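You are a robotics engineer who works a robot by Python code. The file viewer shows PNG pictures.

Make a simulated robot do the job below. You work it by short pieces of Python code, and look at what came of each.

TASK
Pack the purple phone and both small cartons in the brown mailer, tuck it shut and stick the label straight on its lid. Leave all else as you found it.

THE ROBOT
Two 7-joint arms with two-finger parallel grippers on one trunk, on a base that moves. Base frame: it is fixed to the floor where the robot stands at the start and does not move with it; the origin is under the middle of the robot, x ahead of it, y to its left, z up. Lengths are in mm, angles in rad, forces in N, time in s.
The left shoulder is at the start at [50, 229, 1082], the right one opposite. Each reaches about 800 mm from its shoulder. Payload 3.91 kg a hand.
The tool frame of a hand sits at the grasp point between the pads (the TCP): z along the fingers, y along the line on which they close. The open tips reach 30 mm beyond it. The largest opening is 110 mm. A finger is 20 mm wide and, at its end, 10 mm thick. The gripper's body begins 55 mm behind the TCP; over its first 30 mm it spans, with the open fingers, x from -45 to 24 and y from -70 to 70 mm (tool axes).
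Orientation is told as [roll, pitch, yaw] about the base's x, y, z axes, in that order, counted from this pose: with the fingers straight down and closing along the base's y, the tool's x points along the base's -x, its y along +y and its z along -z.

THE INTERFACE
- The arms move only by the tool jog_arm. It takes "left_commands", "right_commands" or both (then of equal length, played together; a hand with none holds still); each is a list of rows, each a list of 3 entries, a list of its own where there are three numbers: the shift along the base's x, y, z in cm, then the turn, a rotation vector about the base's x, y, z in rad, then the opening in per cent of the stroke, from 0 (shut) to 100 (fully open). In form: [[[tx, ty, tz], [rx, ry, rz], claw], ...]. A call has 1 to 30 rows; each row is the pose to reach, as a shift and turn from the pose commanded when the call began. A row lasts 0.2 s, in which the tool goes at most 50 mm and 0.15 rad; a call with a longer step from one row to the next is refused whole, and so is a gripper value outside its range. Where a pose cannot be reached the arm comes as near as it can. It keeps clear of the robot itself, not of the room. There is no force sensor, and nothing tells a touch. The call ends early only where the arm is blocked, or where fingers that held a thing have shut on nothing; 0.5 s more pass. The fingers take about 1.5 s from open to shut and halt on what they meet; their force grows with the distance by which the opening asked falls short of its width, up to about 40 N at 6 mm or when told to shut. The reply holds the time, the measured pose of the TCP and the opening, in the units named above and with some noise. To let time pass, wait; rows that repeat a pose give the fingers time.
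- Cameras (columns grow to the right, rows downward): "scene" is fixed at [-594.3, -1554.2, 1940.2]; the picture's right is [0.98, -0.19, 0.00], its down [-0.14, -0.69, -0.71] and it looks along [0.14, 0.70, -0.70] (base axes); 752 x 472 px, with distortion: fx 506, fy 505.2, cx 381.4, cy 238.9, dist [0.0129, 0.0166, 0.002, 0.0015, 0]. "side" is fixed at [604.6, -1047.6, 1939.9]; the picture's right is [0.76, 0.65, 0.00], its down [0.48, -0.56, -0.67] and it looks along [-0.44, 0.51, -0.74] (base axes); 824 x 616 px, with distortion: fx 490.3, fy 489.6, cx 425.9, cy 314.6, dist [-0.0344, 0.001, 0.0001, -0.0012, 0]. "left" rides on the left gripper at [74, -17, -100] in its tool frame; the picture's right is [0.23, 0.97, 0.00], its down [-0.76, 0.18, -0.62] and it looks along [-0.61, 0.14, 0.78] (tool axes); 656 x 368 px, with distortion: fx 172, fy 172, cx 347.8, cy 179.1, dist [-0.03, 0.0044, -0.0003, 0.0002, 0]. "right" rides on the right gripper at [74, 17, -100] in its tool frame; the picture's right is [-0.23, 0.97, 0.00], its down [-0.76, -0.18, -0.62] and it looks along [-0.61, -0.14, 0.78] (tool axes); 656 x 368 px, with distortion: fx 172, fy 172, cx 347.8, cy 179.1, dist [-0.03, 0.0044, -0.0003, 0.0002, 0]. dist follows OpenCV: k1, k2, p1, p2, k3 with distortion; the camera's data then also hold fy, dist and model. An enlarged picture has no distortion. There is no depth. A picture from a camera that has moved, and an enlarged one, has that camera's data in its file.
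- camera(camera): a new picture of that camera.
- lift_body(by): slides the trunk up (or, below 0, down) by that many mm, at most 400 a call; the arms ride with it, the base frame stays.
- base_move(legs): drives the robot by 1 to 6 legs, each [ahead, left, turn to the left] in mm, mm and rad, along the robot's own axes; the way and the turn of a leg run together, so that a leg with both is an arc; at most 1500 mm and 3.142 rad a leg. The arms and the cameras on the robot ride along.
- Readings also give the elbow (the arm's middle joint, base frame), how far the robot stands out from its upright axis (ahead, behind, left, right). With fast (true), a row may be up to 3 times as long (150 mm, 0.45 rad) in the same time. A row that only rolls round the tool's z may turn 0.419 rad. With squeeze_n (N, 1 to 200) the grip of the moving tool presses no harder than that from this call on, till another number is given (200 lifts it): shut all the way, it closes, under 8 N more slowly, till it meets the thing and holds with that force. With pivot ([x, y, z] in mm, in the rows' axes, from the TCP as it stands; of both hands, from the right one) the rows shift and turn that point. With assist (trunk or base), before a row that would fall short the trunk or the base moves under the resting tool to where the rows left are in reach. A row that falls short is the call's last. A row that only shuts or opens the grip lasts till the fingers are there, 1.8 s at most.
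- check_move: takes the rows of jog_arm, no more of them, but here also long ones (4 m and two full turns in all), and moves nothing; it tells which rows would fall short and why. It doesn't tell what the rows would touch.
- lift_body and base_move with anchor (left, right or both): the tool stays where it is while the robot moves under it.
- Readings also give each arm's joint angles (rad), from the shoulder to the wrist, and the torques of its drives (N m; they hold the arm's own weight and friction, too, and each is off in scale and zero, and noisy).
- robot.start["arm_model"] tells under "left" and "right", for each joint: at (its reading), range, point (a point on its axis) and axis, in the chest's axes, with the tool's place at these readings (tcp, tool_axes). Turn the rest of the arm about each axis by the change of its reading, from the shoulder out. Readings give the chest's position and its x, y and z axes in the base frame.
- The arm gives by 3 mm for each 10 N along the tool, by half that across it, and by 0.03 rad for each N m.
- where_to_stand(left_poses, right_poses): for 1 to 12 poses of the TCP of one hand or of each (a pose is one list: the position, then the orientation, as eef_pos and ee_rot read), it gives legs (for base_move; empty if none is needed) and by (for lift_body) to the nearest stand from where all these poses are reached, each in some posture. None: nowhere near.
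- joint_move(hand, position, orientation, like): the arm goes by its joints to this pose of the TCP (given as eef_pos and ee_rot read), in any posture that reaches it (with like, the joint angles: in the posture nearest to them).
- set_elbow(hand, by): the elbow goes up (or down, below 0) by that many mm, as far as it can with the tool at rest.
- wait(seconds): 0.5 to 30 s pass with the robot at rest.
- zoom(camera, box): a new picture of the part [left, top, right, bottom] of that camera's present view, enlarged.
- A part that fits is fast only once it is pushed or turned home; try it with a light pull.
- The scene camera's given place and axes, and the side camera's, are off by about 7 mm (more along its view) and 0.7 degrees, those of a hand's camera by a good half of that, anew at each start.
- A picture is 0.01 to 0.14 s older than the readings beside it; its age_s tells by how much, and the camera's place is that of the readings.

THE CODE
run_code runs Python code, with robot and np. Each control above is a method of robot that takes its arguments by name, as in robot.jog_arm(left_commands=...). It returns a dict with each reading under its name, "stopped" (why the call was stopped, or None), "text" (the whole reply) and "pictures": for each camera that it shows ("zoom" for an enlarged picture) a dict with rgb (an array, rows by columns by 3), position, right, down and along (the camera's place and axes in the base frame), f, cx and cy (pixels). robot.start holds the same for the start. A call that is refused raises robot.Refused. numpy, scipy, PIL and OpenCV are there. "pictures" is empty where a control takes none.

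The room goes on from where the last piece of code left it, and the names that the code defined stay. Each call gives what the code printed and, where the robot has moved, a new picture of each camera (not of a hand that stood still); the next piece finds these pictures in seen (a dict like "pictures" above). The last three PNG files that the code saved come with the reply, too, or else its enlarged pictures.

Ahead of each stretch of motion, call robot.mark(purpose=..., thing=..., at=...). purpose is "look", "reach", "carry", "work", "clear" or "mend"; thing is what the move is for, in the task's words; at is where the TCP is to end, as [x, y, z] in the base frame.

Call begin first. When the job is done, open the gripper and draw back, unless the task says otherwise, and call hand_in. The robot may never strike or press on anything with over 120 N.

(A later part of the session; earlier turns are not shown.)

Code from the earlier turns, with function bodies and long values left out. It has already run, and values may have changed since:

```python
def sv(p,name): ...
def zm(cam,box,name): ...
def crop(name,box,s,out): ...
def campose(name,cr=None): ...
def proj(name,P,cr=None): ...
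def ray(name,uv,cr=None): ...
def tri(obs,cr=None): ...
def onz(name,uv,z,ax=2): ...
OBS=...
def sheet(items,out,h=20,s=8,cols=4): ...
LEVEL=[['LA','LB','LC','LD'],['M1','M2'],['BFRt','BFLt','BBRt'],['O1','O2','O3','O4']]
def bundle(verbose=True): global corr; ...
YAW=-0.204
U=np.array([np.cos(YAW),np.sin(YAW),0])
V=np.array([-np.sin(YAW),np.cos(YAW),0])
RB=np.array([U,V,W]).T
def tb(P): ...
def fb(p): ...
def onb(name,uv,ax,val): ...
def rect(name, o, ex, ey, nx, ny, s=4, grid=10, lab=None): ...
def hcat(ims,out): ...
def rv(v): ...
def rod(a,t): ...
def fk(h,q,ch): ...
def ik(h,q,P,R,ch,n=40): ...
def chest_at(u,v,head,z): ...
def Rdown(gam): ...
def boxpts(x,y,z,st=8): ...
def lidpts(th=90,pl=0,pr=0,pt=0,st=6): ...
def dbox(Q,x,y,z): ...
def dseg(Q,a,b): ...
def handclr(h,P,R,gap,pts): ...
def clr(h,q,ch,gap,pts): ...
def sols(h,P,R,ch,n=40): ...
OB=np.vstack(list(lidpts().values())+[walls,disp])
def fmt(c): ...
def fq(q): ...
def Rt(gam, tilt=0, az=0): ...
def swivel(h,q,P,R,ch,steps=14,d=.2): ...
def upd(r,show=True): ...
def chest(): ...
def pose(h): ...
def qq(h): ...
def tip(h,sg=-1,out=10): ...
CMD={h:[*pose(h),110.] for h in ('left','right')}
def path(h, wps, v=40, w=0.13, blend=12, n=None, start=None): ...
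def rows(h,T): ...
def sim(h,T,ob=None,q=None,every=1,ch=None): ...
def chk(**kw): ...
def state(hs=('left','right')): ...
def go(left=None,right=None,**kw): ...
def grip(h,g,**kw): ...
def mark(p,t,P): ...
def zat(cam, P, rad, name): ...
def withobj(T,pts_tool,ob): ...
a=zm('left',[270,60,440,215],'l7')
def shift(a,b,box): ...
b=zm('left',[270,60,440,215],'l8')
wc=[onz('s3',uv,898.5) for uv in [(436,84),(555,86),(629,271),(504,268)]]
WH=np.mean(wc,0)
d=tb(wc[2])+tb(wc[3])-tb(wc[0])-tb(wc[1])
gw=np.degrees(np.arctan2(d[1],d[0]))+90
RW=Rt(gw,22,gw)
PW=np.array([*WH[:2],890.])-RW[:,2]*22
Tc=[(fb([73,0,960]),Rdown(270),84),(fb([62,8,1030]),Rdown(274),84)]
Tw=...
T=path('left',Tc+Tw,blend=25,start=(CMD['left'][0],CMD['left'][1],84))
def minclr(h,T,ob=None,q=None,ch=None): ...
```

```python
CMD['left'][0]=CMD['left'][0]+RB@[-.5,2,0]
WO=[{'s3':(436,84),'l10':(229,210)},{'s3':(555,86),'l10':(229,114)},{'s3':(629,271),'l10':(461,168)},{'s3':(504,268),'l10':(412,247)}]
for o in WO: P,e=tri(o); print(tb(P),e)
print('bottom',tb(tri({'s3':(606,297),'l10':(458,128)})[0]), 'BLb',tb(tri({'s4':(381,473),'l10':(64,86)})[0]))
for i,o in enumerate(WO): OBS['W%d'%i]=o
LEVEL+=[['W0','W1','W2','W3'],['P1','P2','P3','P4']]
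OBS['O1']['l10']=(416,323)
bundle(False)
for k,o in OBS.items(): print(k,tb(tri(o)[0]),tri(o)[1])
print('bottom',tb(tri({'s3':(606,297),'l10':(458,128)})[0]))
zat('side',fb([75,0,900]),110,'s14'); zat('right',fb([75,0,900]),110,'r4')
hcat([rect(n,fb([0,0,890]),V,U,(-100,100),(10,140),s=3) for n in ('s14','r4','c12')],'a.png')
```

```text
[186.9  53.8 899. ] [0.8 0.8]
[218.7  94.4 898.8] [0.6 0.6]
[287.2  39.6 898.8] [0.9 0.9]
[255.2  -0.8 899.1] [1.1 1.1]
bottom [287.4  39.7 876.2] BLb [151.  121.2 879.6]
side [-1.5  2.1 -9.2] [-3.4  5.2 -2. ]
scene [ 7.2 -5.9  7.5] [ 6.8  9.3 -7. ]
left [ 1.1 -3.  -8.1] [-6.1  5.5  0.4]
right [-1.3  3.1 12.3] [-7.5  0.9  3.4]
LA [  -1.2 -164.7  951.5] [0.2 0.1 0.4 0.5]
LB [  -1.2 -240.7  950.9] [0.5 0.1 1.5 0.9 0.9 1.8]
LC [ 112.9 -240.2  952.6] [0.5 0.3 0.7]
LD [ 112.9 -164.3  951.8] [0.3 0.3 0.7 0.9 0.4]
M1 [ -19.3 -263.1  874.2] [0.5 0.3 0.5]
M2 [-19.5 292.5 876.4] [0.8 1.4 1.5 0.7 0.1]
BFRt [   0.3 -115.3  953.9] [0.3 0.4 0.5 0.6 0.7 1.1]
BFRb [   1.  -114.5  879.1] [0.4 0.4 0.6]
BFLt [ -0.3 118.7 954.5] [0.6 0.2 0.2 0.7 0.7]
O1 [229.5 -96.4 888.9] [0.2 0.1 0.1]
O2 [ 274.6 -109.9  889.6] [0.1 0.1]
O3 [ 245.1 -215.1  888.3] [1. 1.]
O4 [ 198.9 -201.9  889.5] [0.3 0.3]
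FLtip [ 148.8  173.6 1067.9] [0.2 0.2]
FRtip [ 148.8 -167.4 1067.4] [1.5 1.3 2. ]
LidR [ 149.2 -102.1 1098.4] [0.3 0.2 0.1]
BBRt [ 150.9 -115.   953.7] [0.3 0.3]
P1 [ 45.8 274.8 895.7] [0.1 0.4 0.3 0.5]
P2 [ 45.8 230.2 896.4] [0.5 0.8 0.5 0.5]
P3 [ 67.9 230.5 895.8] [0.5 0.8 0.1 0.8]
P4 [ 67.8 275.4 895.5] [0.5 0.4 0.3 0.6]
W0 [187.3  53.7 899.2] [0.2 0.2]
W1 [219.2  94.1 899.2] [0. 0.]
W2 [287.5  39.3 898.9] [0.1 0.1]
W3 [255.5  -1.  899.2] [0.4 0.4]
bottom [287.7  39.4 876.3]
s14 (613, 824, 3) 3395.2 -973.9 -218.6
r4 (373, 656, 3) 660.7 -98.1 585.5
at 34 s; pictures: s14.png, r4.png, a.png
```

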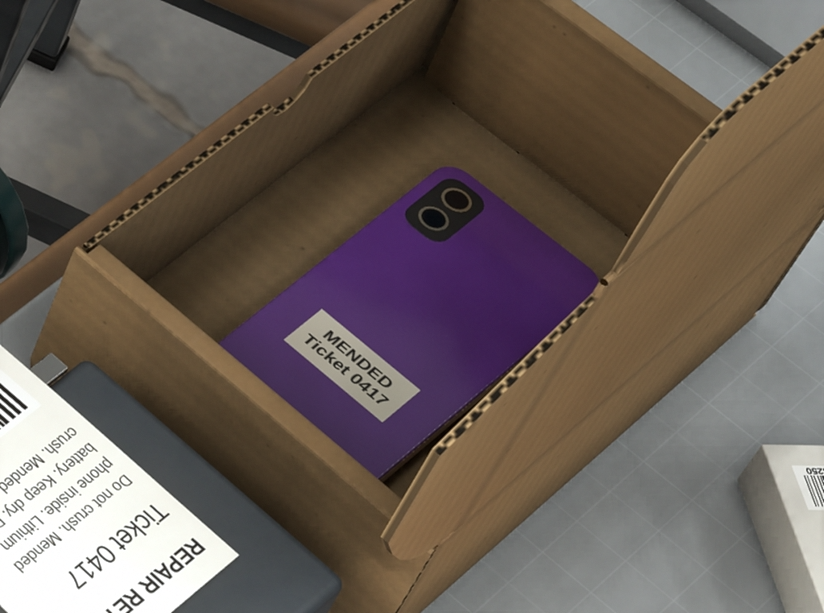

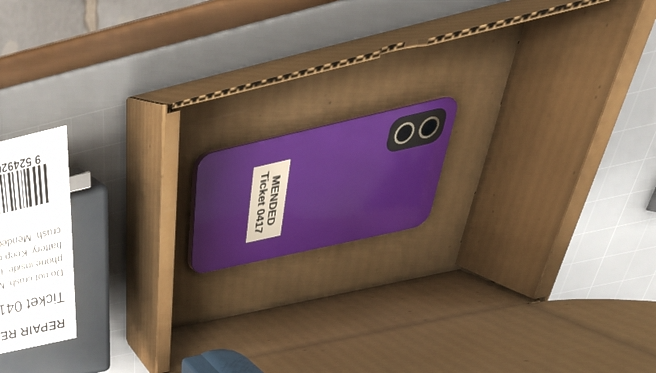

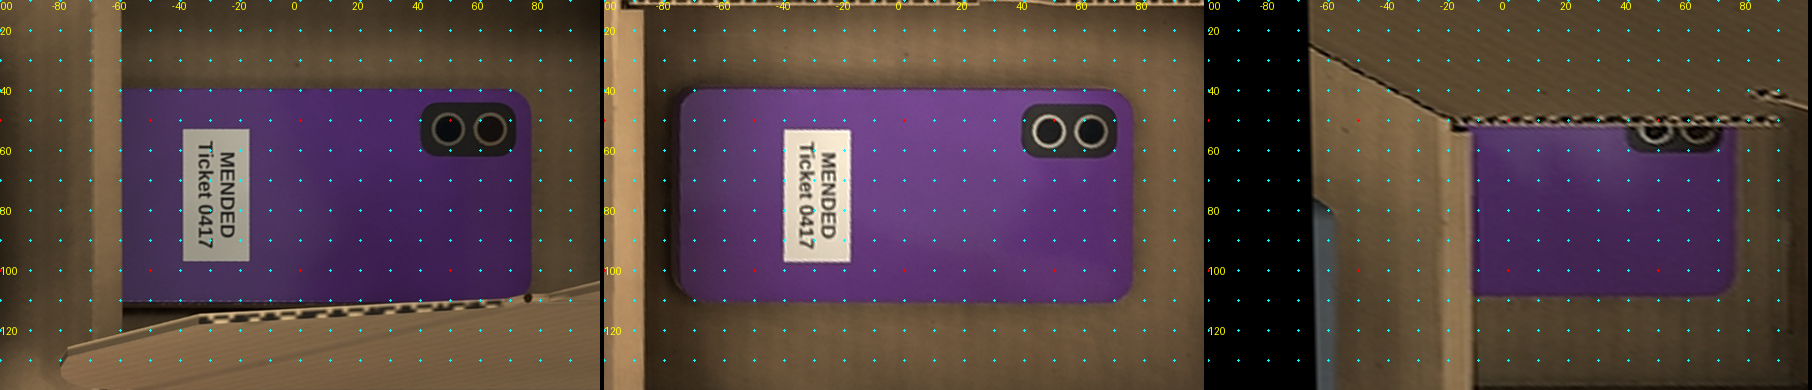

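```python
WH=np.mean([tri(o)[0] for o in WO],0); PW=np.array([*WH[:2],891.5])-RW[:,2]*22
if go(left=path('left',[(PW,RW,110)],v=18)): grip('left',0,squeeze_n=25)
a=zm('left',[250,60,460,215],'l7'); zat('side',fb([180,60,1000]),200,'s13')
RP=Rt(90,22,90); off=RW.T@(np.array([*WH[:2],877])-PW)
PP=fb([78,37,891.5])-RP@off; print(tb(PP))
T=path('left',[(PW+RB@[3,12,70],RW,0),(fb([240,150,1085]),Rt(60,22,60),0),(fb([155,205,1150]),Rt(75,22,75),0),(fb([62,150,1095]),RP,0),(PP+RB@[-8,5,100],RP,0),(PP+[0,0,8],RP,0)],blend=22,v=33)+[(PP+[0,0,3],RP,0),(PP,RP,0)]
sim('left',T); chk(left=T)
wp=(boxpts((-26,26),(-44,44),(0,22))@rv([0,0,YAW+np.radians(gw)]).T+[*WH[:2],877]-PW)@RW
withobj(T,wp,OB)
```

```text
left t 35.3 tcp [241.6  52.9 909.5] err [-1.   0.  -2.4] rot err mrad [-0.8 -4.1 -0.1] gap 110.1 q [1.24 0.11 -1.49 0.76 -1.44 1.39 1.46] elbow [  41.8  268.4 1152.8] tq [15.88, -0.65, 4.55, -0.33, 0.32, -0.22, -0.09] chest z 1254.4
left t 36.7 tcp [241.7  53.  909.5] err [-0.9  0.  -2.4] rot err mrad [-0.8 -4.1 -0.1] gap 87.7 q [1.24 0.11 -1.49 0.76 -1.44 1.39 1.46] elbow [  41.8  268.4 1152.8] tq [15.72, -1.46, 4.9, -0.79, 0.37, -0.07, -0.07] chest z 1254.4
l7 (373, 656, 3) 405.1 310.5 287.2
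s13 (613, 824, 3) 1668.3 -502.6 68.8
[ 78.   45.2 926.4]
0 [243.3  56.1 930.3] [1.27 0.14 -1.48 0.81 -1.43 1.41 1.49]  [  44.  278. 1163.] fing:72 body:45 cam:133 wrist:78 fore:30 upper:120
1 [244.6  62.8 962.4] [1.31 0.18 -1.47 0.89 -1.41 1.46 1.54]  [  47.  292. 1178.] fing:73 body:46 cam:133 wrist:79 fore:53 upper:135
2 [244.7  74.8 990.8] [1.35 0.24 -1.45 0.96 -1.40 1.50 1.58]  [  47.  308. 1191.] fing:74 body:45 cam:132 wrist:79 fore:65 upper:153
3 [ 243.7   93.4 1016.3] [1.39 0.31 -1.43 1.04 -1.38 1.52 1.63]  [  44.  330. 1202.] fing:74 body:43 cam:132 wrist:80 fore:82 upper:175
4 [ 242.4  113.6 1040.9] [1.42 0.38 -1.42 1.11 -1.36 1.55 1.68]  [  39.  350. 1213.] fing:73 body:46 cam:138 wrist:85 fore:103 upper:198
5 [ 240.1  133.7 1065.3] [1.45 0.44 -1.40 1.16 -1.34 1.58 1.72]  [  33.  369. 1224.] fing:70 body:64 cam:149 wrist:92 fore:124 upper:220
6 [ 231.4  152.1 1087.3] [1.48 0.52 -1.38 1.25 -1.32 1.60 1.79]  [  24.  391. 1232.] fing:62 body:69 cam:158 wrist:99 fore:143 upper:244
7 [ 212.4  167.6 1105.8] [1.49 0.61 -1.36 1.38 -1.30 1.60 1.90]  [   9.  417. 1238.] fing:46 body:69 cam:163 wrist:102 fore:155 upper:272
8 [ 190.   182.2 1123.1] [1.51 0.71 -1.34 1.52 -1.28 1.60 2.02]  [  -8.  442. 1244.] fing:37 body:77 cam:172 wrist:110 fore:167 upper:299
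9 [ 167.3  194.5 1137.8] [1.53 0.80 -1.32 1.65 -1.25 1.59 2.13]  [ -26.  463. 1249.] fing:46 body:88 cam:183 wrist:121 fore:179 upper:321
10 [ 143.8  195.4 1140.1] [1.52 0.87 -1.31 1.77 -1.25 1.55 2.25]  [ -41.  478. 1250.] fing:46 body:86 cam:183 wrist:121 fore:179 upper:335
11 [ 119.5  183.9 1128.9] [1.51 0.91 -1.32 1.91 -1.28 1.49 2.40]  [ -51.  486. 1246.] fing:37 body:71 cam:170 wrist:107 fore:165 upper:342
12 [  95.2  169.4 1114.5] [1.48 0.94 -1.34 2.03 -1.33 1.41 2.55]  [ -57.  491. 1241.] fing:46 body:62 cam:158 wrist:95 fore:150 upper:345
13 [  74.1  153.4 1099.5] [1.46 0.94 -1.37 2.13 -1.40 1.35 2.70]  [ -57.  491. 1237.] fing:62 body:51 cam:150 wrist:88 fore:138 upper:344
14 [  65.   131.2 1082.3] [1.44 0.88 -1.41 2.17 -1.48 1.30 2.81]  [ -46.  480. 1230.] fing:69 body:36 cam:135 wrist:73 fore:118 upper:332
15 [  65.6  105.6 1064.5] [1.41 0.80 -1.44 2.15 -1.56 1.27 2.88]  [ -28.  462. 1221.] fing:69 body:22 cam:114 wrist:54 fore:93 upper:311
16 [  67.7   79.7 1046.2] [1.39 0.71 -1.48 2.11 -1.63 1.24 2.93]  [ -11.  441. 1211.] fing:67 body:20 cam:95 wrist:41 fore:68 upper:286
17 [  69.9   58.6 1025.2] [1.35 0.64 -1.51 2.07 -1.69 1.21 2.96]  [   0.  422. 1199.] fing:65 body:18 cam:82 wrist:35 fore:49 upper:262
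18 [ 72.5  49.5 997.6] [1.31 0.60 -1.55 2.02 -1.75 1.17 2.96]  [   3.  413. 1185.] fing:60 body:15 cam:75 wrist:32 fore:38 upper:248
19 [ 75.2  47.  966.2] [1.25 0.58 -1.59 1.98 -1.81 1.12 2.94]  [   1.  408. 1170.] fing:50 body:12 cam:72 wrist:29 fore:34 upper:240
20 [ 77.1  45.8 944.3] [1.22 0.57 -1.61 1.94 -1.85 1.09 2.92]  [  -0.  405. 1160.] fing:43 body:10 cam:56 wrist:27 fore:32 upper:234
21 [ 78.   45.2 934.4] [1.20 0.56 -1.62 1.92 -1.86 1.07 2.91]  [  -1.  403. 1155.] fing:39 body:9 cam:48 wrist:26 fore:31 upper:232
22 [ 78.   45.2 929.4] [1.19 0.56 -1.63 1.91 -1.87 1.06 2.91]  [  -1.  403. 1153.] fing:37 body:10 cam:45 wrist:27 fore:31 upper:231
23 [ 78.   45.2 926.4] [1.19 0.56 -1.63 1.91 -1.88 1.06 2.90]  [  -2.  402. 1151.] fing:36 body:10 cam:43 wrist:27 fore:30 upper:231
check: every row is in reach
obj clearance [36, 37, 38, 38, 37, 35, 26, 8, 15, 30, 31, 15, 12, 30, 40, 39, 37, 35, 26, 28, 26, 26, 26, 26]
at 37 s; pictures: scene, left, side, l7.png, s13.png
```

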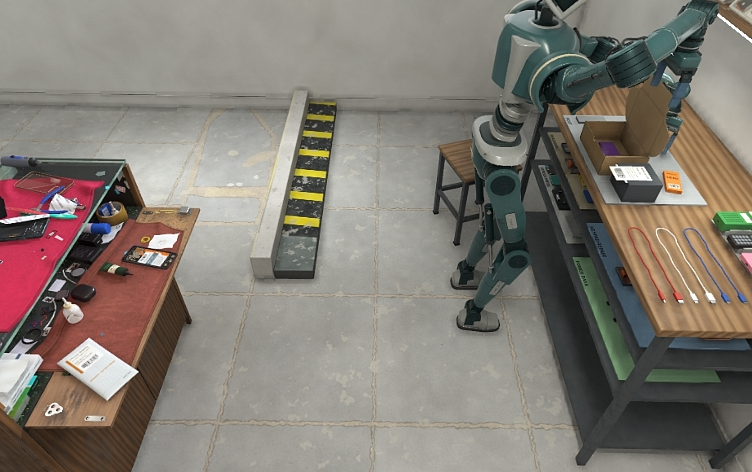

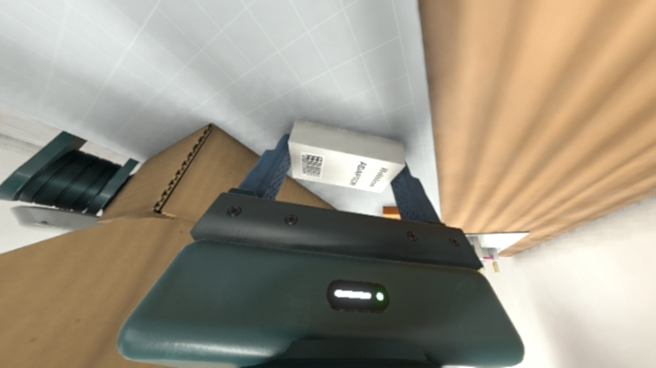

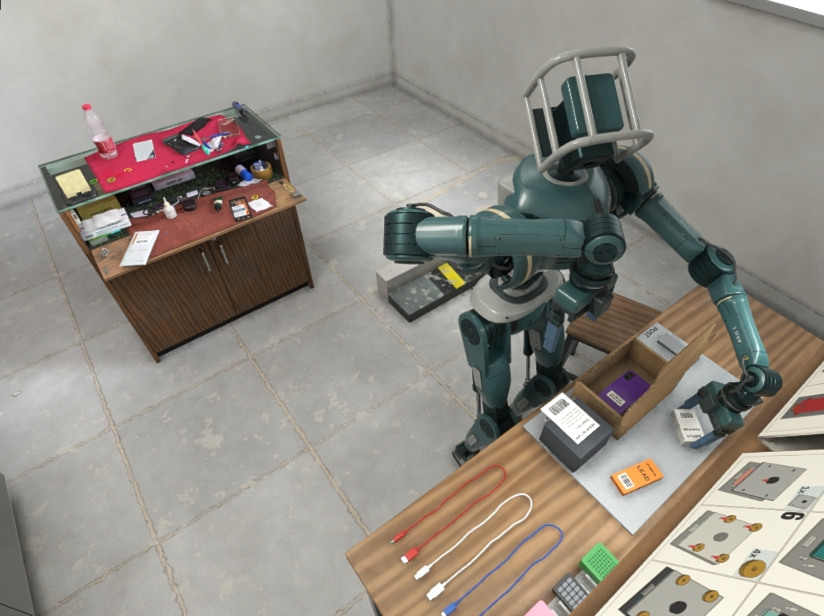

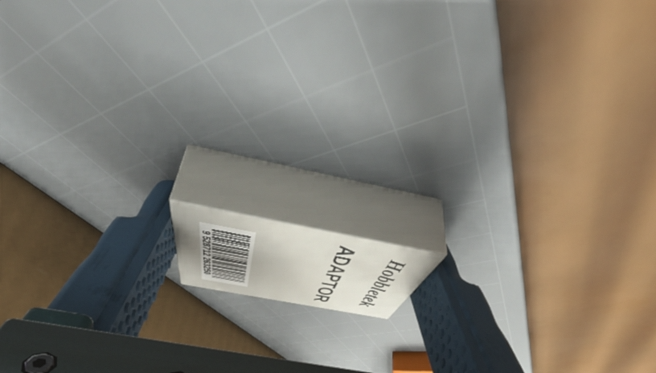

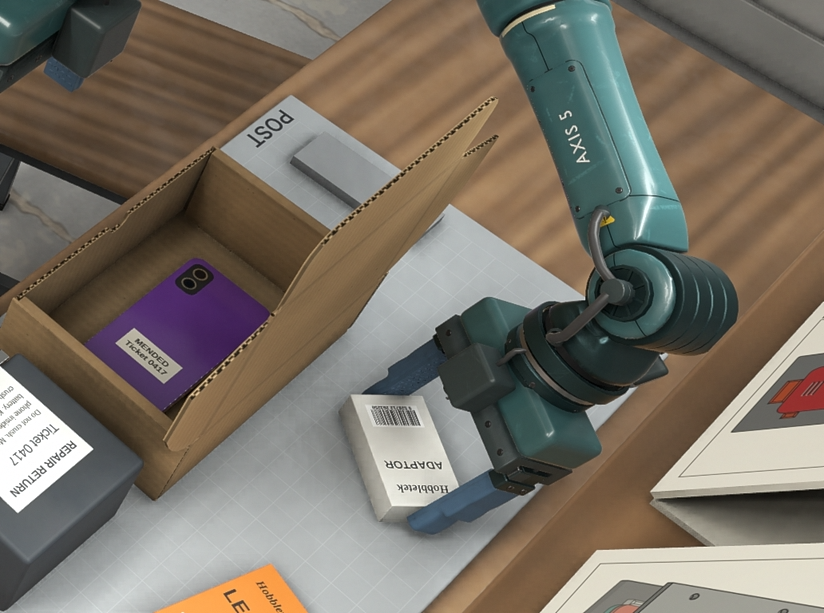

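```python
RP=Rt(89,22,89); PP=fb([76,46,924.3])
T=[(PW+[0,0,6],RW,0)]
T+=path('left',[(PW+RB@[3,12,70],RW,0),(fb([240,165,1095]),Rt(60,22,60),0),(fb([152,218,1155]),Rt(74,22,74),0),(fb([60,160,1105]),Rt(84,22,84),0),(PP+RB@[-8,5,100],Rt(86,22,86),0),(PP+[0,0,8],RP,0)],blend=22,v=33,start=T[0])+[(PP+[0,0,3],RP,0),(PP,RP,0)]
withobj(T,wp,OB)
if minclr('left',[(P,R,88) for P,R,g in T])>8:
    mark('carry','small white carton',PP); go(left=T)
    b=zm('left',[250,60,460,215],'l8'); print(shift(a,b,(200,200,400,290))); zat('side',fb([75,0,930]),130,'s11');zat('right',fb([75,0,900]),110,'r4')
```

```text
obj clearance [35, 36, 37, 38, 38, 37, 36, 31, 16, 19, 35, 42, 32, 18, 27, 38, 41, 40, 38, 36, 22, 25, 27, 27, 27, 27]
26 rows; min clear {'fing': (11, 21), 'body': (10, 23), 'cam': (42, 25), 'wrist': (27, 23), 'fore': (20, 0), 'upper': (114, 0)} ikerr 0.000 [1.18 0.56 -1.63 1.91 -1.88 1.06 2.88]
left t 42.2 tcp [ 74.1  44.7 923.7] err [-1.9 -1.3 -0.6] rot err mrad [ 3.   0.9 -3.1] gap 87.7 q [1.19 0.56 -1.64 1.91 -1.87 1.06 2.88] elbow [  -5.8  402.4 1148.8] tq [11.39, -0.86, 6.9, 0.86, 0.01, -0.63, -0.04] chest z 1253.9
l8 (373, 656, 3) 405.1 310.5 287.2
(-66, -4, 0.6298747062683105)
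s11 (613, 824, 3) 2813.6 -755.2 -94.4
r4 (373, 656, 3) 660.7 -98.1 585.5
at 42 s; pictures: scene, left, side, l8.png, s11.png, r4.png
```

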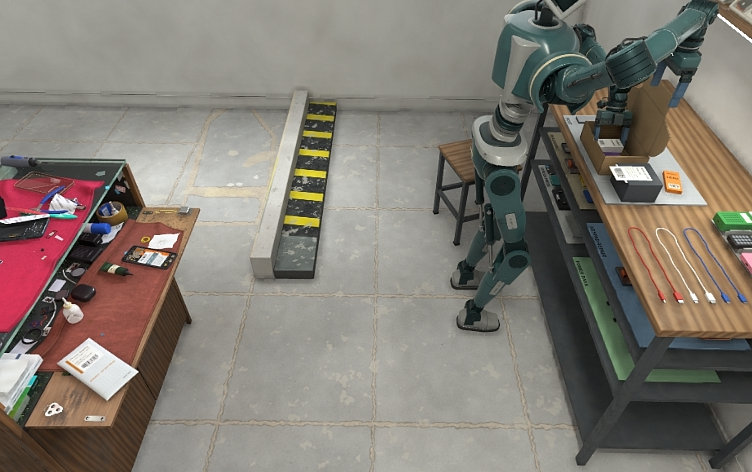

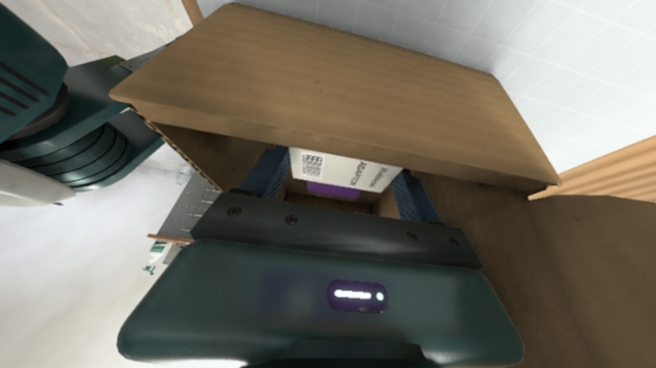

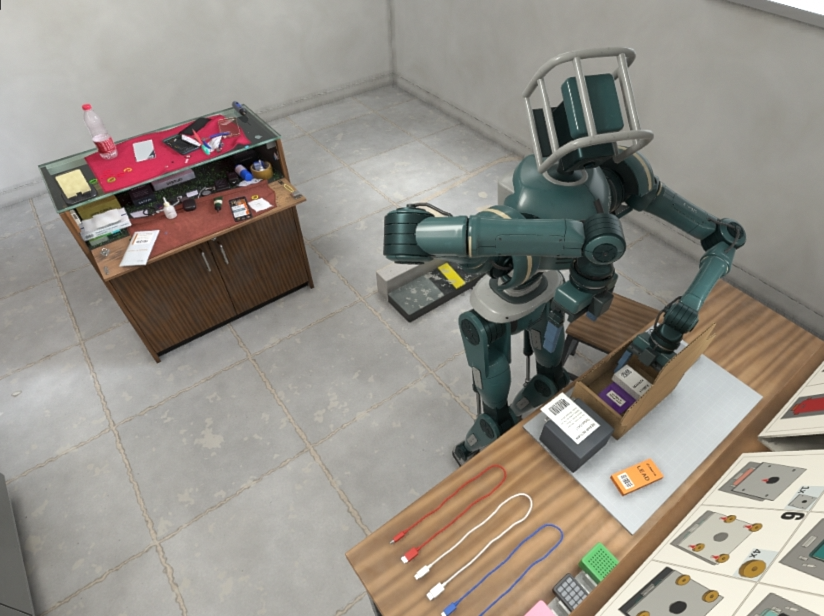

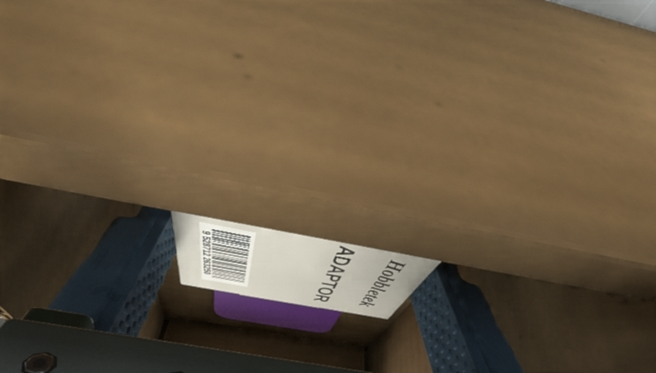

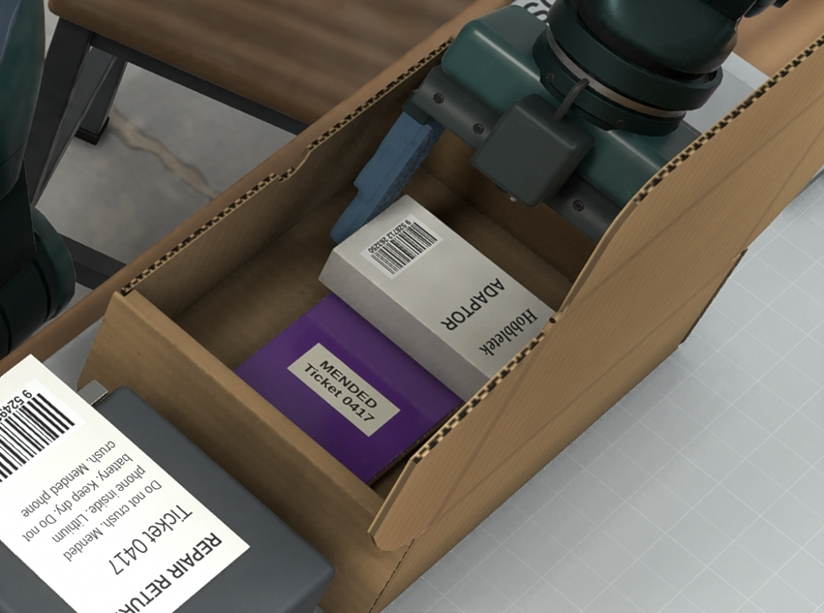

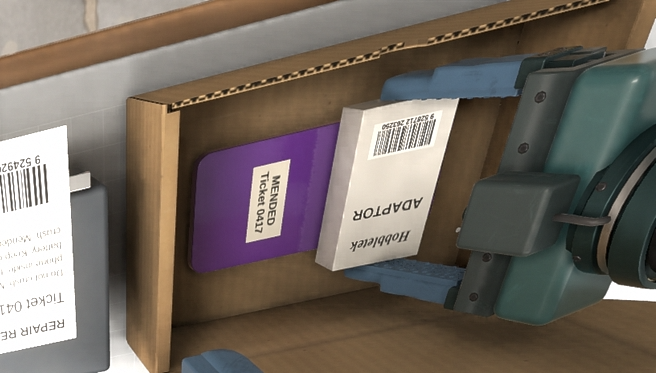

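```python
oc=[tri(OBS[k])[0] for k in ('O1','O2','O3','O4')]; OR=np.mean(oc,0); d=tb(oc[0])+tb(oc[1])-tb(oc[2])-tb(oc[3]); go_=np.degrees(np.arctan2(d[1],d[0])); print(tb(OR),go_)
RO=Rdown(go_); PO=np.array([*OR[:2],909.5])
TL=path('left',[(fb([73,52,975]),RP,96),(fb([68,75,1025]),Rt(86,24,86),96),(fb([80,215,1045]),Rt(80,32,80),60)],blend=18,start=(PP,RP,96))
TR=path('right',[(fb([175,-245,1190]),Rdown(105),90),(np.array([*OR[:2],1080])+RB@[8,-15,0],RO,78),(np.array([*OR[:2],945]),RO,72)],blend=25,w=.135)
m1=minclr('left',TL); m2=minclr('right',TR+[(PO,RO,72)]); chk(right=TR+[(PO,RO,72)]); chk(left=TL)
if m1>7 and m2>14:
    mark('clear','small white carton',TL[-1][0]); grip('left',96); go(left=TL)
    mark('reach','small orange carton',PO); go(right=TR)
    zat('right',OR,75,'r5'); zat('side',fb([130,-60,930]),190,'s13'); zat('scene',fb([180,-100,980]),190,'c12')
```

```text
[ 237.  -155.8  889.1] 74.06084374934835
8 rows; min clear {'fing': (8, 0), 'body': (12, 0), 'cam': (60, 0), 'wrist': (29, 0), 'fore': (34, 0), 'upper': (238, 0)} ikerr 0.000 [1.29 1.14 -1.39 2.02 -1.25 1.21 2.15]
20 rows; min clear {'fing': (33, 12), 'body': (52, 16), 'cam': (95, 12), 'wrist': (83, 13), 'fore': (115, 16), 'upper': (287, 17)} ikerr 0.528 [-1.13 2.55 0.66 1.47 -1.15 0.79 -0.50]
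check: right hand would fall short: row 15, 16, 17, 18, 19, 20 (row 15: joint 1, 2 at its end (1 is at the shoulder); short by 21.0 mm and 0.035 rad; another posture of the arm reaches the last pose; with assist the robot looks for a place from which the rows are in reach)
check: every row is in reach
left t 42.8 tcp [ 74.1  44.6 923.8] err [-1.9 -1.4 -0.5] rot err mrad [ 3.   0.9 -3.1] gap 96.0 q [1.19 0.56 -1.64 1.91 -1.87 1.06 2.88] elbow [  -5.8  402.4 1148.8] tq [11.26, -0.76, 6.47, 0.75, 0.13, -0.52, -0.14] chest z 1253.9
left t 44.8 tcp [  79.4  214.1 1044.4] err [-0.6 -0.9 -0.6] rot err mrad [-4.6 -6.1 -2.4] gap 60.6 q [1.27 1.15 -1.37 2.02 -1.26 1.22 2.15] elbow [-116.8  527.9 1213.9] tq [9.26, 0.83, 6.69, -1.23, 0.32, -0.41, 0.01] chest z 1254.7
time: 48.3
left_eef_pos: [591.4, 11.2, 1045.8]
left_ee_rot: [0.006, -0.557, -1.956]
left_finger_gap: 60.6
left_joint angles: [1.271, 1.145, -1.372, 2.026, -1.262, 1.218, 2.155]
left_joint torques: [9.09, 1.58, 6.69, -1.11, 0.43, -0.51, -0.07]
left_elbow: [463.5, 357.7, 1213.9]
right_eef_pos: [667.8, -403.6, 1081.3]
right_ee_rot: [0.005, 0.003, -2.011]
right_finger_gap: 77.1
right_joint angles: [-1.157, 2.562, 0.976, 1.47, -1.178, 1.267, -0.59]
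right_joint torques: [15.65, 1.26, 7.64, -0.85, -0.07, -0.26, -0.14]
right_elbow: [410.5, -539.9, 1352.6]
right hand out of reach, approached as far as the arm can: row 15 (row 15: joint 1, 2 at its end (1 is at the shoulder); short by 20.0 mm and 0.035 rad)
right joints allow a turn about the tool's z of: [3.491, -2.269]
trunk travel left (down, up): [-473.0, 30.0]
robot x, y, heading: [181.9, -106.5, -0.185]
stands out: [590.0, 295.0, 569.0, 459.0]
chest position: [183.5, -104.2, 1252.0]
chest axes: [[0.9832, -0.1824, 0.0003], [0.1824, 0.9832, -0.0002], [-0.0003, 0.0002, 1.0]]
right t 48.3 tcp [ 237.5 -176.2 1081.3] err [0. 0. 0.] rot err mrad [0. 0. 0.] gap 77.1 q [-1.16 2.56 0.98 1.47 -1.18 1.27 -0.59] elbow [  13.2 -361.8 1352.6] tq [15.65, 1.26, 7.64, -0.85, -0.07, -0.26, -0.14] chest z 1252.0
r5 (373, 656, 3) 596.4 356.3 528.9
s13 (613, 824, 3) 1831.6 -367.4 -60.9
c12 (472, 752, 3) 2133.7 -784.4 619.1
at 48 s; pictures: scene, right, left, side, r5.png, s13.png, c12.png
```

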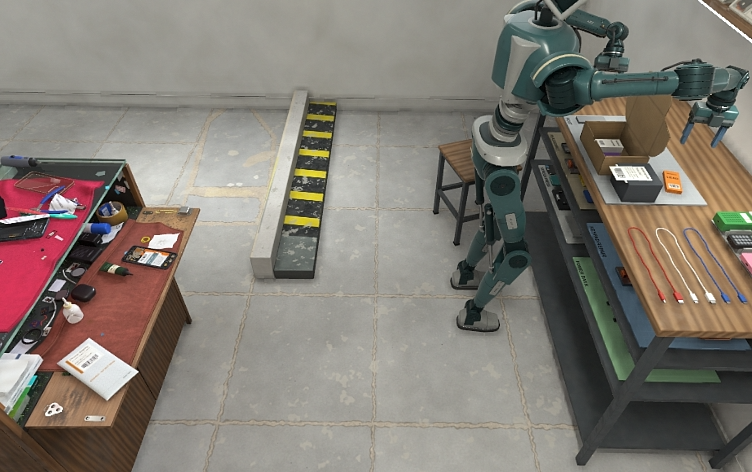

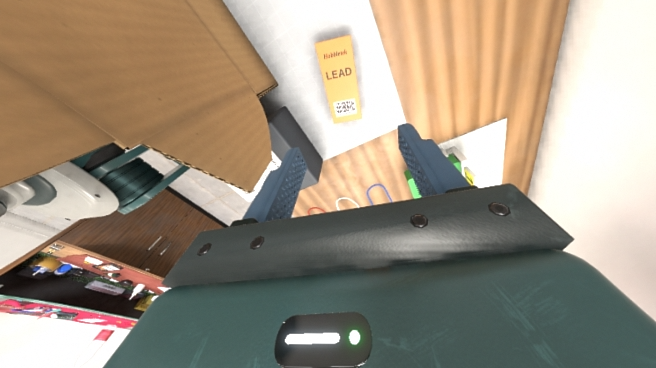

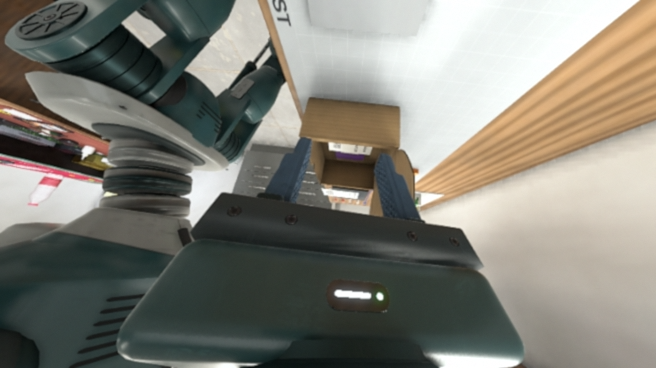

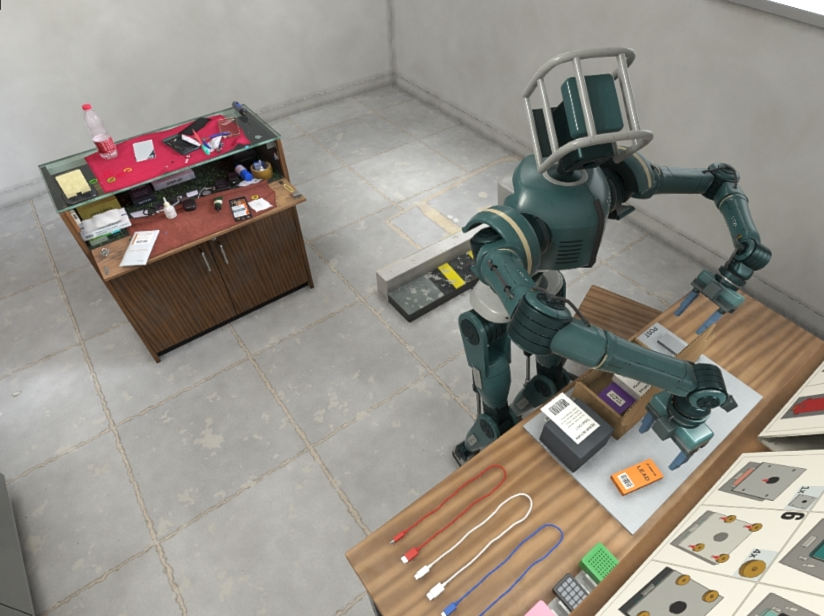

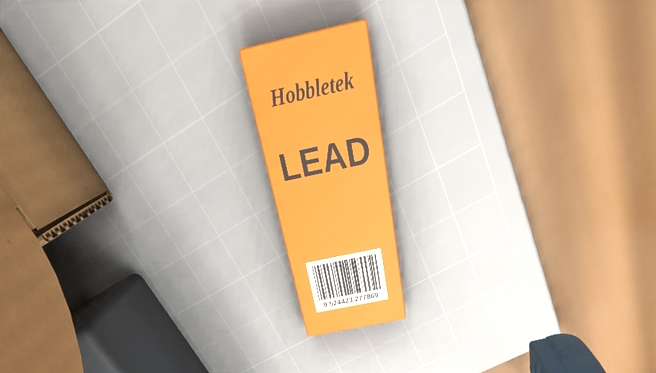

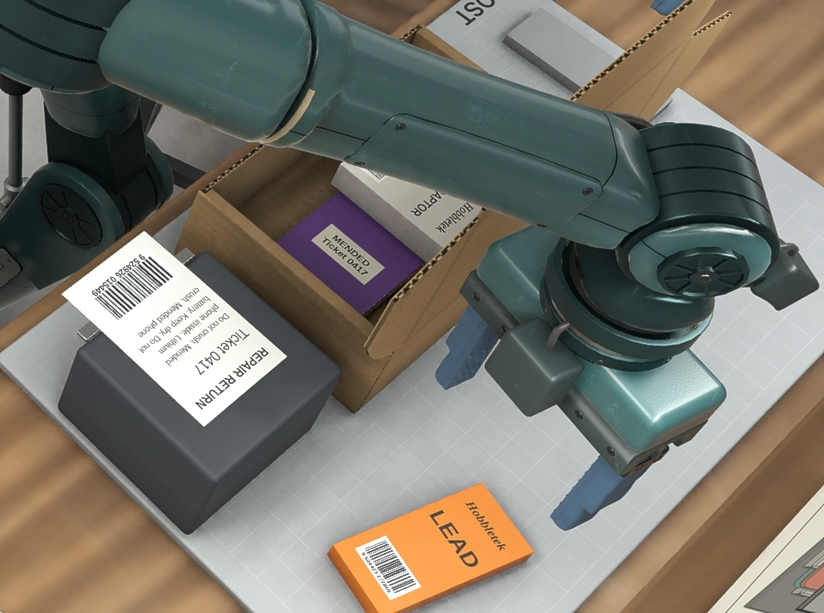

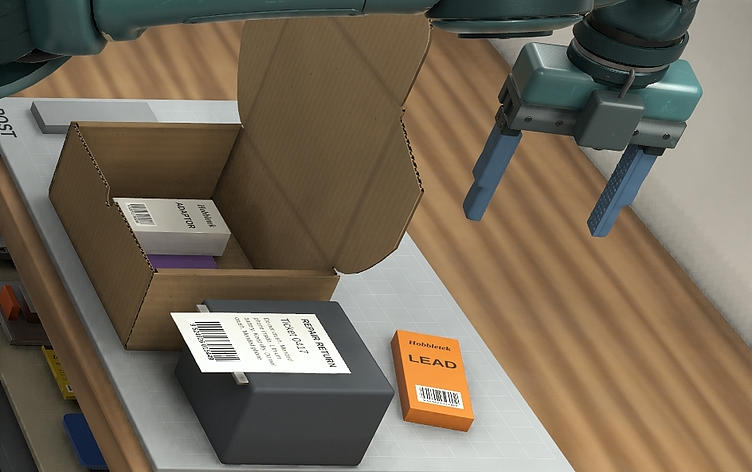

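```python
q0=qq('right'); ch=chest(); P0,Rr0=pose('right')
def jl(h,q0,q1,ob=OB,n=15):
    Ps=[];c=[]
    for t in np.linspace(0,1,n):
        q=q0+t*(q1-q0); Ps.append(fk(h,q,ch)[0]); c.append(min(clr(h,q,ch,77,ob).values()))
    Ps=np.array(Ps); dev=max(dseg(p[None],Ps[0],Ps[-1]) for p in Ps)
    return dev,min(Ps[0,2],Ps[-1,2])-Ps[:,2].min(),min(c),np.linalg.norm(np.diff(Ps,axis=0),axis=1).sum(),Ps
for tg in [(230,-200,1060),(180,-330,1080),(130,-400,1080),(100,-450,1080),(150,-450,1080),(60,-420,1080),(60,-500,1080)]:
    for q1 in swivel('right',[1.5,.8,-1.8,1.7,-1.5,1.4,-.5],fb(tg),RO,ch,3,.4):
        r=jl('right',q0,q1); print(tg,fq(q1),'dev %.0f sink %.0f clr %.0f len %.0f'%r[:4],'rest %.0f'%np.linalg.norm(fb(tg)-PO))
```

```text
(230, -200, 1060) [2.13 0.50 -2.50 1.50 -0.95 1.06 -0.67] dev 362 sink 106 clr -5 len 984 rest 157
(230, -200, 1060) [2.01 0.61 -2.26 1.50 -1.16 1.20 -0.58] dev 372 sink 93 clr 4 len 955 rest 157
(230, -200, 1060) [1.85 0.69 -2.00 1.50 -1.34 1.35 -0.53] dev 377 sink 84 clr 16 len 940 rest 157
(230, -200, 1060) [1.67 0.73 -1.72 1.50 -1.49 1.49 -0.51] dev 383 sink 77 clr 28 len 935 rest 157
(230, -200, 1060) [1.48 0.73 -1.44 1.50 -1.64 1.64 -0.51] dev 386 sink 71 clr 32 len 935 rest 157
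(230, -200, 1060) [1.29 0.70 -1.16 1.50 -1.80 1.78 -0.53] dev 389 sink 70 clr 32 len 939 rest 157
(230, -200, 1060) [1.13 0.62 -0.90 1.50 -1.98 1.93 -0.58] dev 393 sink 74 clr 32 len 954 rest 157
(180, -330, 1080) [2.30 0.92 -2.55 1.67 -1.16 1.20 -0.81] dev 248 sink 83 clr 33 len 882 rest 250
(180, -330, 1080) [2.15 1.01 -2.31 1.67 -1.29 1.32 -0.77] dev 258 sink 69 clr 33 len 853 rest 250
(180, -330, 1080) [1.95 1.08 -2.03 1.67 -1.40 1.44 -0.74] dev 261 sink 53 clr 33 len 828 rest 250
(180, -330, 1080) [1.73 1.11 -1.73 1.67 -1.50 1.55 -0.72] dev 258 sink 43 clr 33 len 806 rest 250
(180, -330, 1080) [1.51 1.11 -1.43 1.67 -1.59 1.66 -0.72] dev 253 sink 33 clr 33 len 783 rest 250
(180, -330, 1080) [1.29 1.08 -1.13 1.67 -1.69 1.76 -0.73] dev 247 sink 27 clr 33 len 761 rest 250
(180, -330, 1080) [1.08 1.02 -0.85 1.67 -1.80 1.89 -0.75] dev 243 sink 25 clr 33 len 748 rest 250
(130, -400, 1080) [2.41 1.23 -2.55 1.76 -1.35 1.37 -0.90] dev 211 sink 53 clr 33 len 847 rest 316
(130, -400, 1080) [2.25 1.29 -2.33 1.76 -1.42 1.45 -0.88] dev 215 sink 43 clr 33 len 825 rest 316
(130, -400, 1080) [2.01 1.33 -2.03 1.76 -1.48 1.52 -0.87] dev 211 sink 29 clr 33 len 794 rest 316
(130, -400, 1080) [1.76 1.35 -1.73 1.76 -1.53 1.58 -0.87] dev 202 sink 19 clr 33 len 759 rest 316
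(130, -400, 1080) [1.50 1.35 -1.44 1.76 -1.57 1.64 -0.87] dev 191 sink 11 clr 33 len 720 rest 316
(130, -400, 1080) [1.25 1.34 -1.14 1.76 -1.62 1.70 -0.87] dev 177 sink 5 clr 33 len 680 rest 316
(130, -400, 1080) [1.01 1.30 -0.84 1.76 -1.68 1.78 -0.87] dev 164 sink 3 clr 33 len 643 rest 316
(100, -450, 1080) [2.52 1.44 -2.55 1.76 -1.47 1.52 -1.01] dev 207 sink 38 clr 33 len 875 rest 367
(100, -450, 1080) [2.31 1.47 -2.31 1.76 -1.50 1.56 -1.01] dev 203 sink 27 clr 33 len 845 rest 367
(100, -450, 1080) [2.04 1.49 -2.02 1.76 -1.53 1.59 -1.01] dev 193 sink 17 clr 33 len 803 rest 367
(100, -450, 1080) [1.77 1.49 -1.73 1.76 -1.55 1.61 -1.01] dev 180 sink 8 clr 33 len 757 rest 367
(100, -450, 1080) [1.50 1.49 -1.43 1.76 -1.56 1.63 -1.01] dev 166 sink 3 clr 33 len 708 rest 367
(100, -450, 1080) [1.22 1.49 -1.14 1.76 -1.58 1.66 -1.01] dev 150 sink 0 clr 33 len 658 rest 367
(100, -450, 1080) [0.95 1.47 -0.85 1.76 -1.61 1.68 -1.01] dev 138 sink 0 clr 33 len 609 rest 367
(150, -450, 1080) [2.37 1.22 -2.55 1.56 -1.31 1.37 -1.08] dev 199 sink 65 clr 33 len 884 rest 351
(150, -450, 1080) [2.22 1.27 -2.34 1.56 -1.39 1.44 -1.06] dev 203 sink 52 clr 33 len 862 rest 351
(150, -450, 1080) [1.99 1.32 -2.04 1.56 -1.47 1.52 -1.05] dev 201 sink 35 clr 33 len 831 rest 351
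(150, -450, 1080) [1.75 1.33 -1.73 1.56 -1.53 1.58 -1.05] dev 196 sink 24 clr 33 len 796 rest 351
(150, -450, 1080) [1.50 1.34 -1.43 1.56 -1.59 1.64 -1.05] dev 186 sink 14 clr 33 len 758 rest 351
(150, -450, 1080) [1.26 1.32 -1.13 1.56 -1.65 1.71 -1.05] dev 174 sink 7 clr 33 len 720 rest 351
(150, -450, 1080) [1.02 1.27 -0.83 1.56 -1.73 1.78 -1.06] dev 163 sink 3 clr 33 len 687 rest 351
(60, -420, 1080) [2.63 1.61 -2.55 1.98 -1.57 1.66 -0.89] dev 230 sink 23 clr 33 len 891 rest 361
(60, -420, 1080) [2.35 1.60 -2.28 1.98 -1.56 1.65 -0.89] dev 215 sink 16 clr 33 len 836 rest 361
(60, -420, 1080) [2.07 1.60 -2.00 1.98 -1.55 1.64 -0.89] dev 200 sink 8 clr 33 len 782 rest 361
(60, -420, 1080) [1.78 1.59 -1.72 1.98 -1.55 1.63 -0.89] dev 185 sink 3 clr 33 len 728 rest 361
(60, -420, 1080) [1.50 1.59 -1.44 1.98 -1.55 1.62 -0.89] dev 169 sink 0 clr 33 len 674 rest 361
(60, -420, 1080) [1.21 1.60 -1.16 1.98 -1.54 1.62 -0.89] dev 158 sink 0 clr 33 len 618 rest 361
(60, -420, 1080) [0.93 1.60 -0.88 1.98 -1.54 1.61 -0.89] dev 145 sink 0 clr 33 len 563 rest 361
(60, -500, 1080) [2.66 1.70 -2.50 1.76 -1.66 1.75 -1.16] dev 231 sink 22 clr 33 len 975 rest 423
(60, -500, 1080) [2.36 1.67 -2.25 1.76 -1.62 1.70 -1.16] dev 210 sink 12 clr 33 len 898 rest 423
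(60, -500, 1080) [2.07 1.65 -1.98 1.76 -1.59 1.67 -1.16] dev 194 sink 5 clr 33 len 833 rest 423
(60, -500, 1080) [1.78 1.65 -1.71 1.76 -1.57 1.64 -1.16] dev 183 sink 0 clr 33 len 773 rest 423
(60, -500, 1080) [1.49 1.65 -1.44 1.76 -1.55 1.62 -1.16] dev 173 sink 0 clr 33 len 714 rest 423
(60, -500, 1080) [1.19 1.65 -1.16 1.76 -1.54 1.59 -1.16] dev 161 sink 0 clr 33 len 655 rest 423
(60, -500, 1080) [0.90 1.67 -0.90 1.76 -1.51 1.56 -1.16] dev 147 sink 0 clr 33 len 597 rest 423
at 48 s; pictures: none, as the robot has not moved
```

```python
for k,uv in zip(('O1','O2','O3','O4'),[(240,49),(367,20),(406,318),(307,336)]):
    print(k,proj('r5',tri(OBS[k])[0]),uv); OBS[k]['r5']=uv
bundle(False)
oc=[tri(OBS[k])[0] for k in ('O1','O2','O3','O4')]; OR=np.mean(oc,0); print([tb(p) for p in oc],tb(OR)); PO=np.array([*OR[:2],909.5])
PJ=fb([130,-405,1085]); RJ=Rdown(80)
q1,e=ik('right',[1.62,1.35,-1.57,1.76,-1.55,1.61,-.9],PJ,RJ,ch); r=jl('right',q0,q1); print(fq(q1),r[:4]); print(tb(r[4]))
TR=path('right',[(fb([232,-235,1010]),RO,75),(np.array([*OR[:2],945]),RO,72),(PO,RO,72)],blend=20,start=(PJ,RJ,77))
q2=sim('right',TR,q=q1)
PO2=fb([84,-34,923]); 
TC=path('right',[(PO+RB@[2,-8,60],RO,48),(fb([225,-255,1030]),Rdown(85),48),(fb([130,-275,1035]),Rdown(115),48),(fb([62,-200,1030]),Rdown(150),48),(fb([76,-36,1015]),Rdown(180),48),(PO2,Rdown(180),48)],blend=20,start=(PO,RO,48))
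q3=sim('right',TC,q=q2); withobj(TC,boxpts((-55,55),(-24,24),(18,33)),OB)
```

```text
O1 [235.4  38.2] (240, 49)
O2 [361.6   8.3] (367, 20)
O3 [404.6 309.2] (406, 318)
O4 [305.6 329. ] (307, 336)
side [ -2.3   3.5 -10.9] [-1.   5.1  0.6]
scene [ 4.5 -6.6  4.5] [ 6.6  9.6 -5.2]
left [ 0.9 -2.8 -8.6] [-5.1  4.7  1.4]
right [-1.8  2.5 11.1] [-8.  -0.4  3.8]
[array([228.9, -97.8, 888.5]), array([ 274.2, -112. ,  890. ]), array([ 243.9, -217.6,  889.3]), array([ 197.8, -203.8,  890.1])] [ 236.2 -157.8  889.5]
[1.63 1.36 -1.57 1.75 -1.55 1.63 -0.99] (np.float64(192.8591108739646), np.float64(10.513686528545804), np.float64(32.5143640103403), np.float64(737.3805967963007))
[[ 236.2 -177.  1078.7]
 [ 242.7 -263.9 1122.9]
 [ 230.6 -345.7 1164.2]
 [ 203.  -418.3 1195.2]
 [ 165.9 -478.3 1211.4]
 [ 126.5 -523.4 1211.1]
 [  91.4 -552.4 1196.2]
 [  65.8 -565.3 1171. ]
 [  52.4 -563.3 1141. ]
 [  51.  -548.6 1111.9]
 [  59.8 -524.5 1088.4]
 [  75.3 -494.3 1073.4]
 [  94.1 -462.  1068.1]
 [ 113.  -431.2 1072.4]
 [ 130.  -405.  1085. ]]
0 [ 140.4 -387.7 1077.4] [1.61 1.31 -1.57 1.74 -1.55 1.61 -0.93]  [-138. -501. 1256.] fing:140 body:200 cam:165 wrist:210 fore:253 upper:323
1 [ 158.  -358.3 1064.4] [1.59 1.22 -1.59 1.72 -1.56 1.57 -0.85]  [-112. -491. 1254.] fing:110 body:166 cam:139 wrist:179 fore:223 upper:314
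2 [ 175.3 -329.4 1051.7] [1.57 1.13 -1.60 1.69 -1.58 1.54 -0.77]  [ -86. -477. 1251.] fing:82 body:131 cam:119 wrist:149 fore:195 upper:303
3 [ 193.  -300.  1038.7] [1.55 1.03 -1.61 1.64 -1.59 1.51 -0.70]  [ -60. -461. 1247.] fing:59 body:95 cam:106 wrist:122 fore:169 upper:290
4 [ 210.3 -271.1 1025.9] [1.52 0.93 -1.62 1.58 -1.60 1.49 -0.64]  [ -36. -441. 1242.] fing:49 body:63 cam:103 wrist:99 fore:145 upper:276
5 [ 225.8 -242.3 1011.9] [1.50 0.83 -1.63 1.51 -1.61 1.46 -0.60]  [ -15. -419. 1236.] fing:47 body:39 cam:106 wrist:80 fore:122 upper:261
6 [ 232.8 -213.9  991.9] [1.47 0.75 -1.64 1.46 -1.63 1.43 -0.55]  [   1. -400. 1226.] fing:40 body:30 cam:105 wrist:61 fore:99 upper:245
7 [ 234.7 -186.5  968.9] [1.43 0.67 -1.65 1.43 -1.66 1.39 -0.50]  [  13. -382. 1215.] fing:35 body:24 cam:105 wrist:45 fore:78 upper:229
8 [ 235.9 -164.2  942.6] [1.39 0.61 -1.67 1.38 -1.68 1.34 -0.47]  [  22. -364. 1202.] fing:34 body:20 cam:106 wrist:41 fore:54 upper:209
9 [ 236.2 -158.6  920.2] [1.35 0.58 -1.68 1.35 -1.70 1.31 -0.47]  [  24. -356. 1191.] fing:36 body:20 cam:107 wrist:42 fore:36 upper:197
10 [ 236.2 -157.8  909.5] [1.33 0.57 -1.69 1.33 -1.71 1.29 -0.48]  [  25. -353. 1186.] fing:39 body:20 cam:107 wrist:42 fore:29 upper:192
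0 [ 236.9 -161.1  932.5] [1.37 0.59 -1.68 1.36 -1.69 1.33 -0.48]  [  24. -359. 1197.] fing:48 body:21 cam:107 wrist:42 fore:46 upper:203
1 [ 236.8 -172.8  968.2] [1.43 0.64 -1.65 1.41 -1.66 1.39 -0.50]  [  19. -372. 1214.] fing:47 body:23 cam:106 wrist:46 fore:70 upper:223
2 [ 233.1 -200.2  992.7] [1.47 0.72 -1.64 1.46 -1.63 1.43 -0.59]  [   6. -393. 1227.] fing:49 body:26 cam:99 wrist:57 fore:89 upper:243
3 [ 227.8 -232.5 1014.7] [1.51 0.81 -1.63 1.50 -1.61 1.47 -0.72]  [ -10. -414. 1237.] fing:61 body:36 cam:97 wrist:78 fore:116 upper:260
4 [ 215.6 -254.6 1028.8] [1.53 0.88 -1.62 1.56 -1.59 1.49 -0.83]  [ -26. -432. 1243.] fing:62 body:60 cam:91 wrist:92 fore:133 upper:272
5 [ 194.1 -261.5 1031.6] [1.54 0.95 -1.62 1.66 -1.60 1.49 -0.92]  [ -42. -446. 1245.] fing:53 body:72 cam:71 wrist:90 fore:133 upper:281
6 [ 170.5 -266.5 1032.9] [1.54 1.02 -1.63 1.77 -1.60 1.50 -1.02]  [ -59. -459. 1246.] fing:51 body:77 cam:57 wrist:88 fore:134 upper:289
7 [ 147.7 -271.  1034. ] [1.55 1.09 -1.63 1.86 -1.60 1.50 -1.11]  [ -76. -471. 1247.] fing:52 body:73 cam:58 wrist:91 fore:137 upper:297
8 [ 127.1 -268.8 1034.5] [1.55 1.13 -1.63 1.95 -1.61 1.50 -1.20]  [ -87. -478. 1247.] fing:53 body:58 cam:68 wrist:91 fore:137 upper:302
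9 [ 112.2 -255.3 1033.7] [1.55 1.13 -1.64 2.02 -1.62 1.50 -1.26]  [ -88. -478. 1247.] fing:52 body:36 cam:80 wrist:85 fore:126 upper:302
10 [  97.7 -239.3 1032.6] [1.54 1.12 -1.64 2.08 -1.63 1.49 -1.32]  [ -85. -477. 1247.] fing:45 body:30 cam:92 wrist:79 fore:116 upper:300
11 [  83.1 -223.3 1031.6] [1.54 1.11 -1.64 2.14 -1.64 1.49 -1.37]  [ -81. -474. 1246.] fing:44 body:28 cam:107 wrist:78 fore:107 upper:298
12 [  69.8 -206.8 1030.4] [1.54 1.08 -1.65 2.19 -1.65 1.49 -1.42]  [ -74. -470. 1245.] fing:48 body:30 cam:124 wrist:79 fore:101 upper:295
13 [  64.5 -178.6 1028. ] [1.53 1.00 -1.65 2.21 -1.65 1.49 -1.45]  [ -52. -454. 1244.] fing:46 body:36 cam:132 wrist:70 fore:84 upper:285
14 [  67.  -141.  1024.6] [1.53 0.86 -1.66 2.17 -1.66 1.49 -1.47]  [ -22. -427. 1241.] fing:40 body:32 cam:134 wrist:47 fore:61 upper:268
15 [  70.4 -101.1 1021. ] [1.52 0.72 -1.66 2.12 -1.67 1.49 -1.51]  [   7. -394. 1238.] fing:37 body:30 cam:135 wrist:34 fore:48 upper:252
16 [  73.7  -63.4 1016.7] [1.51 0.59 -1.66 2.05 -1.67 1.48 -1.57]  [  29. -359. 1234.] fing:34 body:28 cam:136 wrist:31 fore:43 upper:221
17 [ 77.2 -38.6 999. ] [1.48 0.50 -1.68 1.98 -1.71 1.46 -1.62]  [  40. -335. 1225.] fing:39 body:26 cam:134 wrist:27 fore:34 upper:194
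18 [ 80.5 -34.9 963. ] [1.42 0.48 -1.73 1.93 -1.78 1.41 -1.64]  [  41. -328. 1206.] fing:35 body:23 cam:98 wrist:24 fore:27 upper:178
19 [ 83.  -34.3 934.6] [1.37 0.46 -1.77 1.89 -1.83 1.36 -1.65]  [  40. -324. 1192.] fing:35 body:21 cam:70 wrist:22 fore:25 upper:168
20 [ 84. -34. 923.] [1.35 0.46 -1.78 1.86 -1.85 1.34 -1.66]  [  39. -322. 1186.] fing:36 body:19 cam:59 wrist:21 fore:24 upper:164
obj clearance [57, 58, 57, 63, 52, 41, 42, 40, 45, 48, 47, 46, 45, 27, 22, 20, 18, 17, 12, 10, 9]
at 48 s; pictures: none, as the robot has not moved
```

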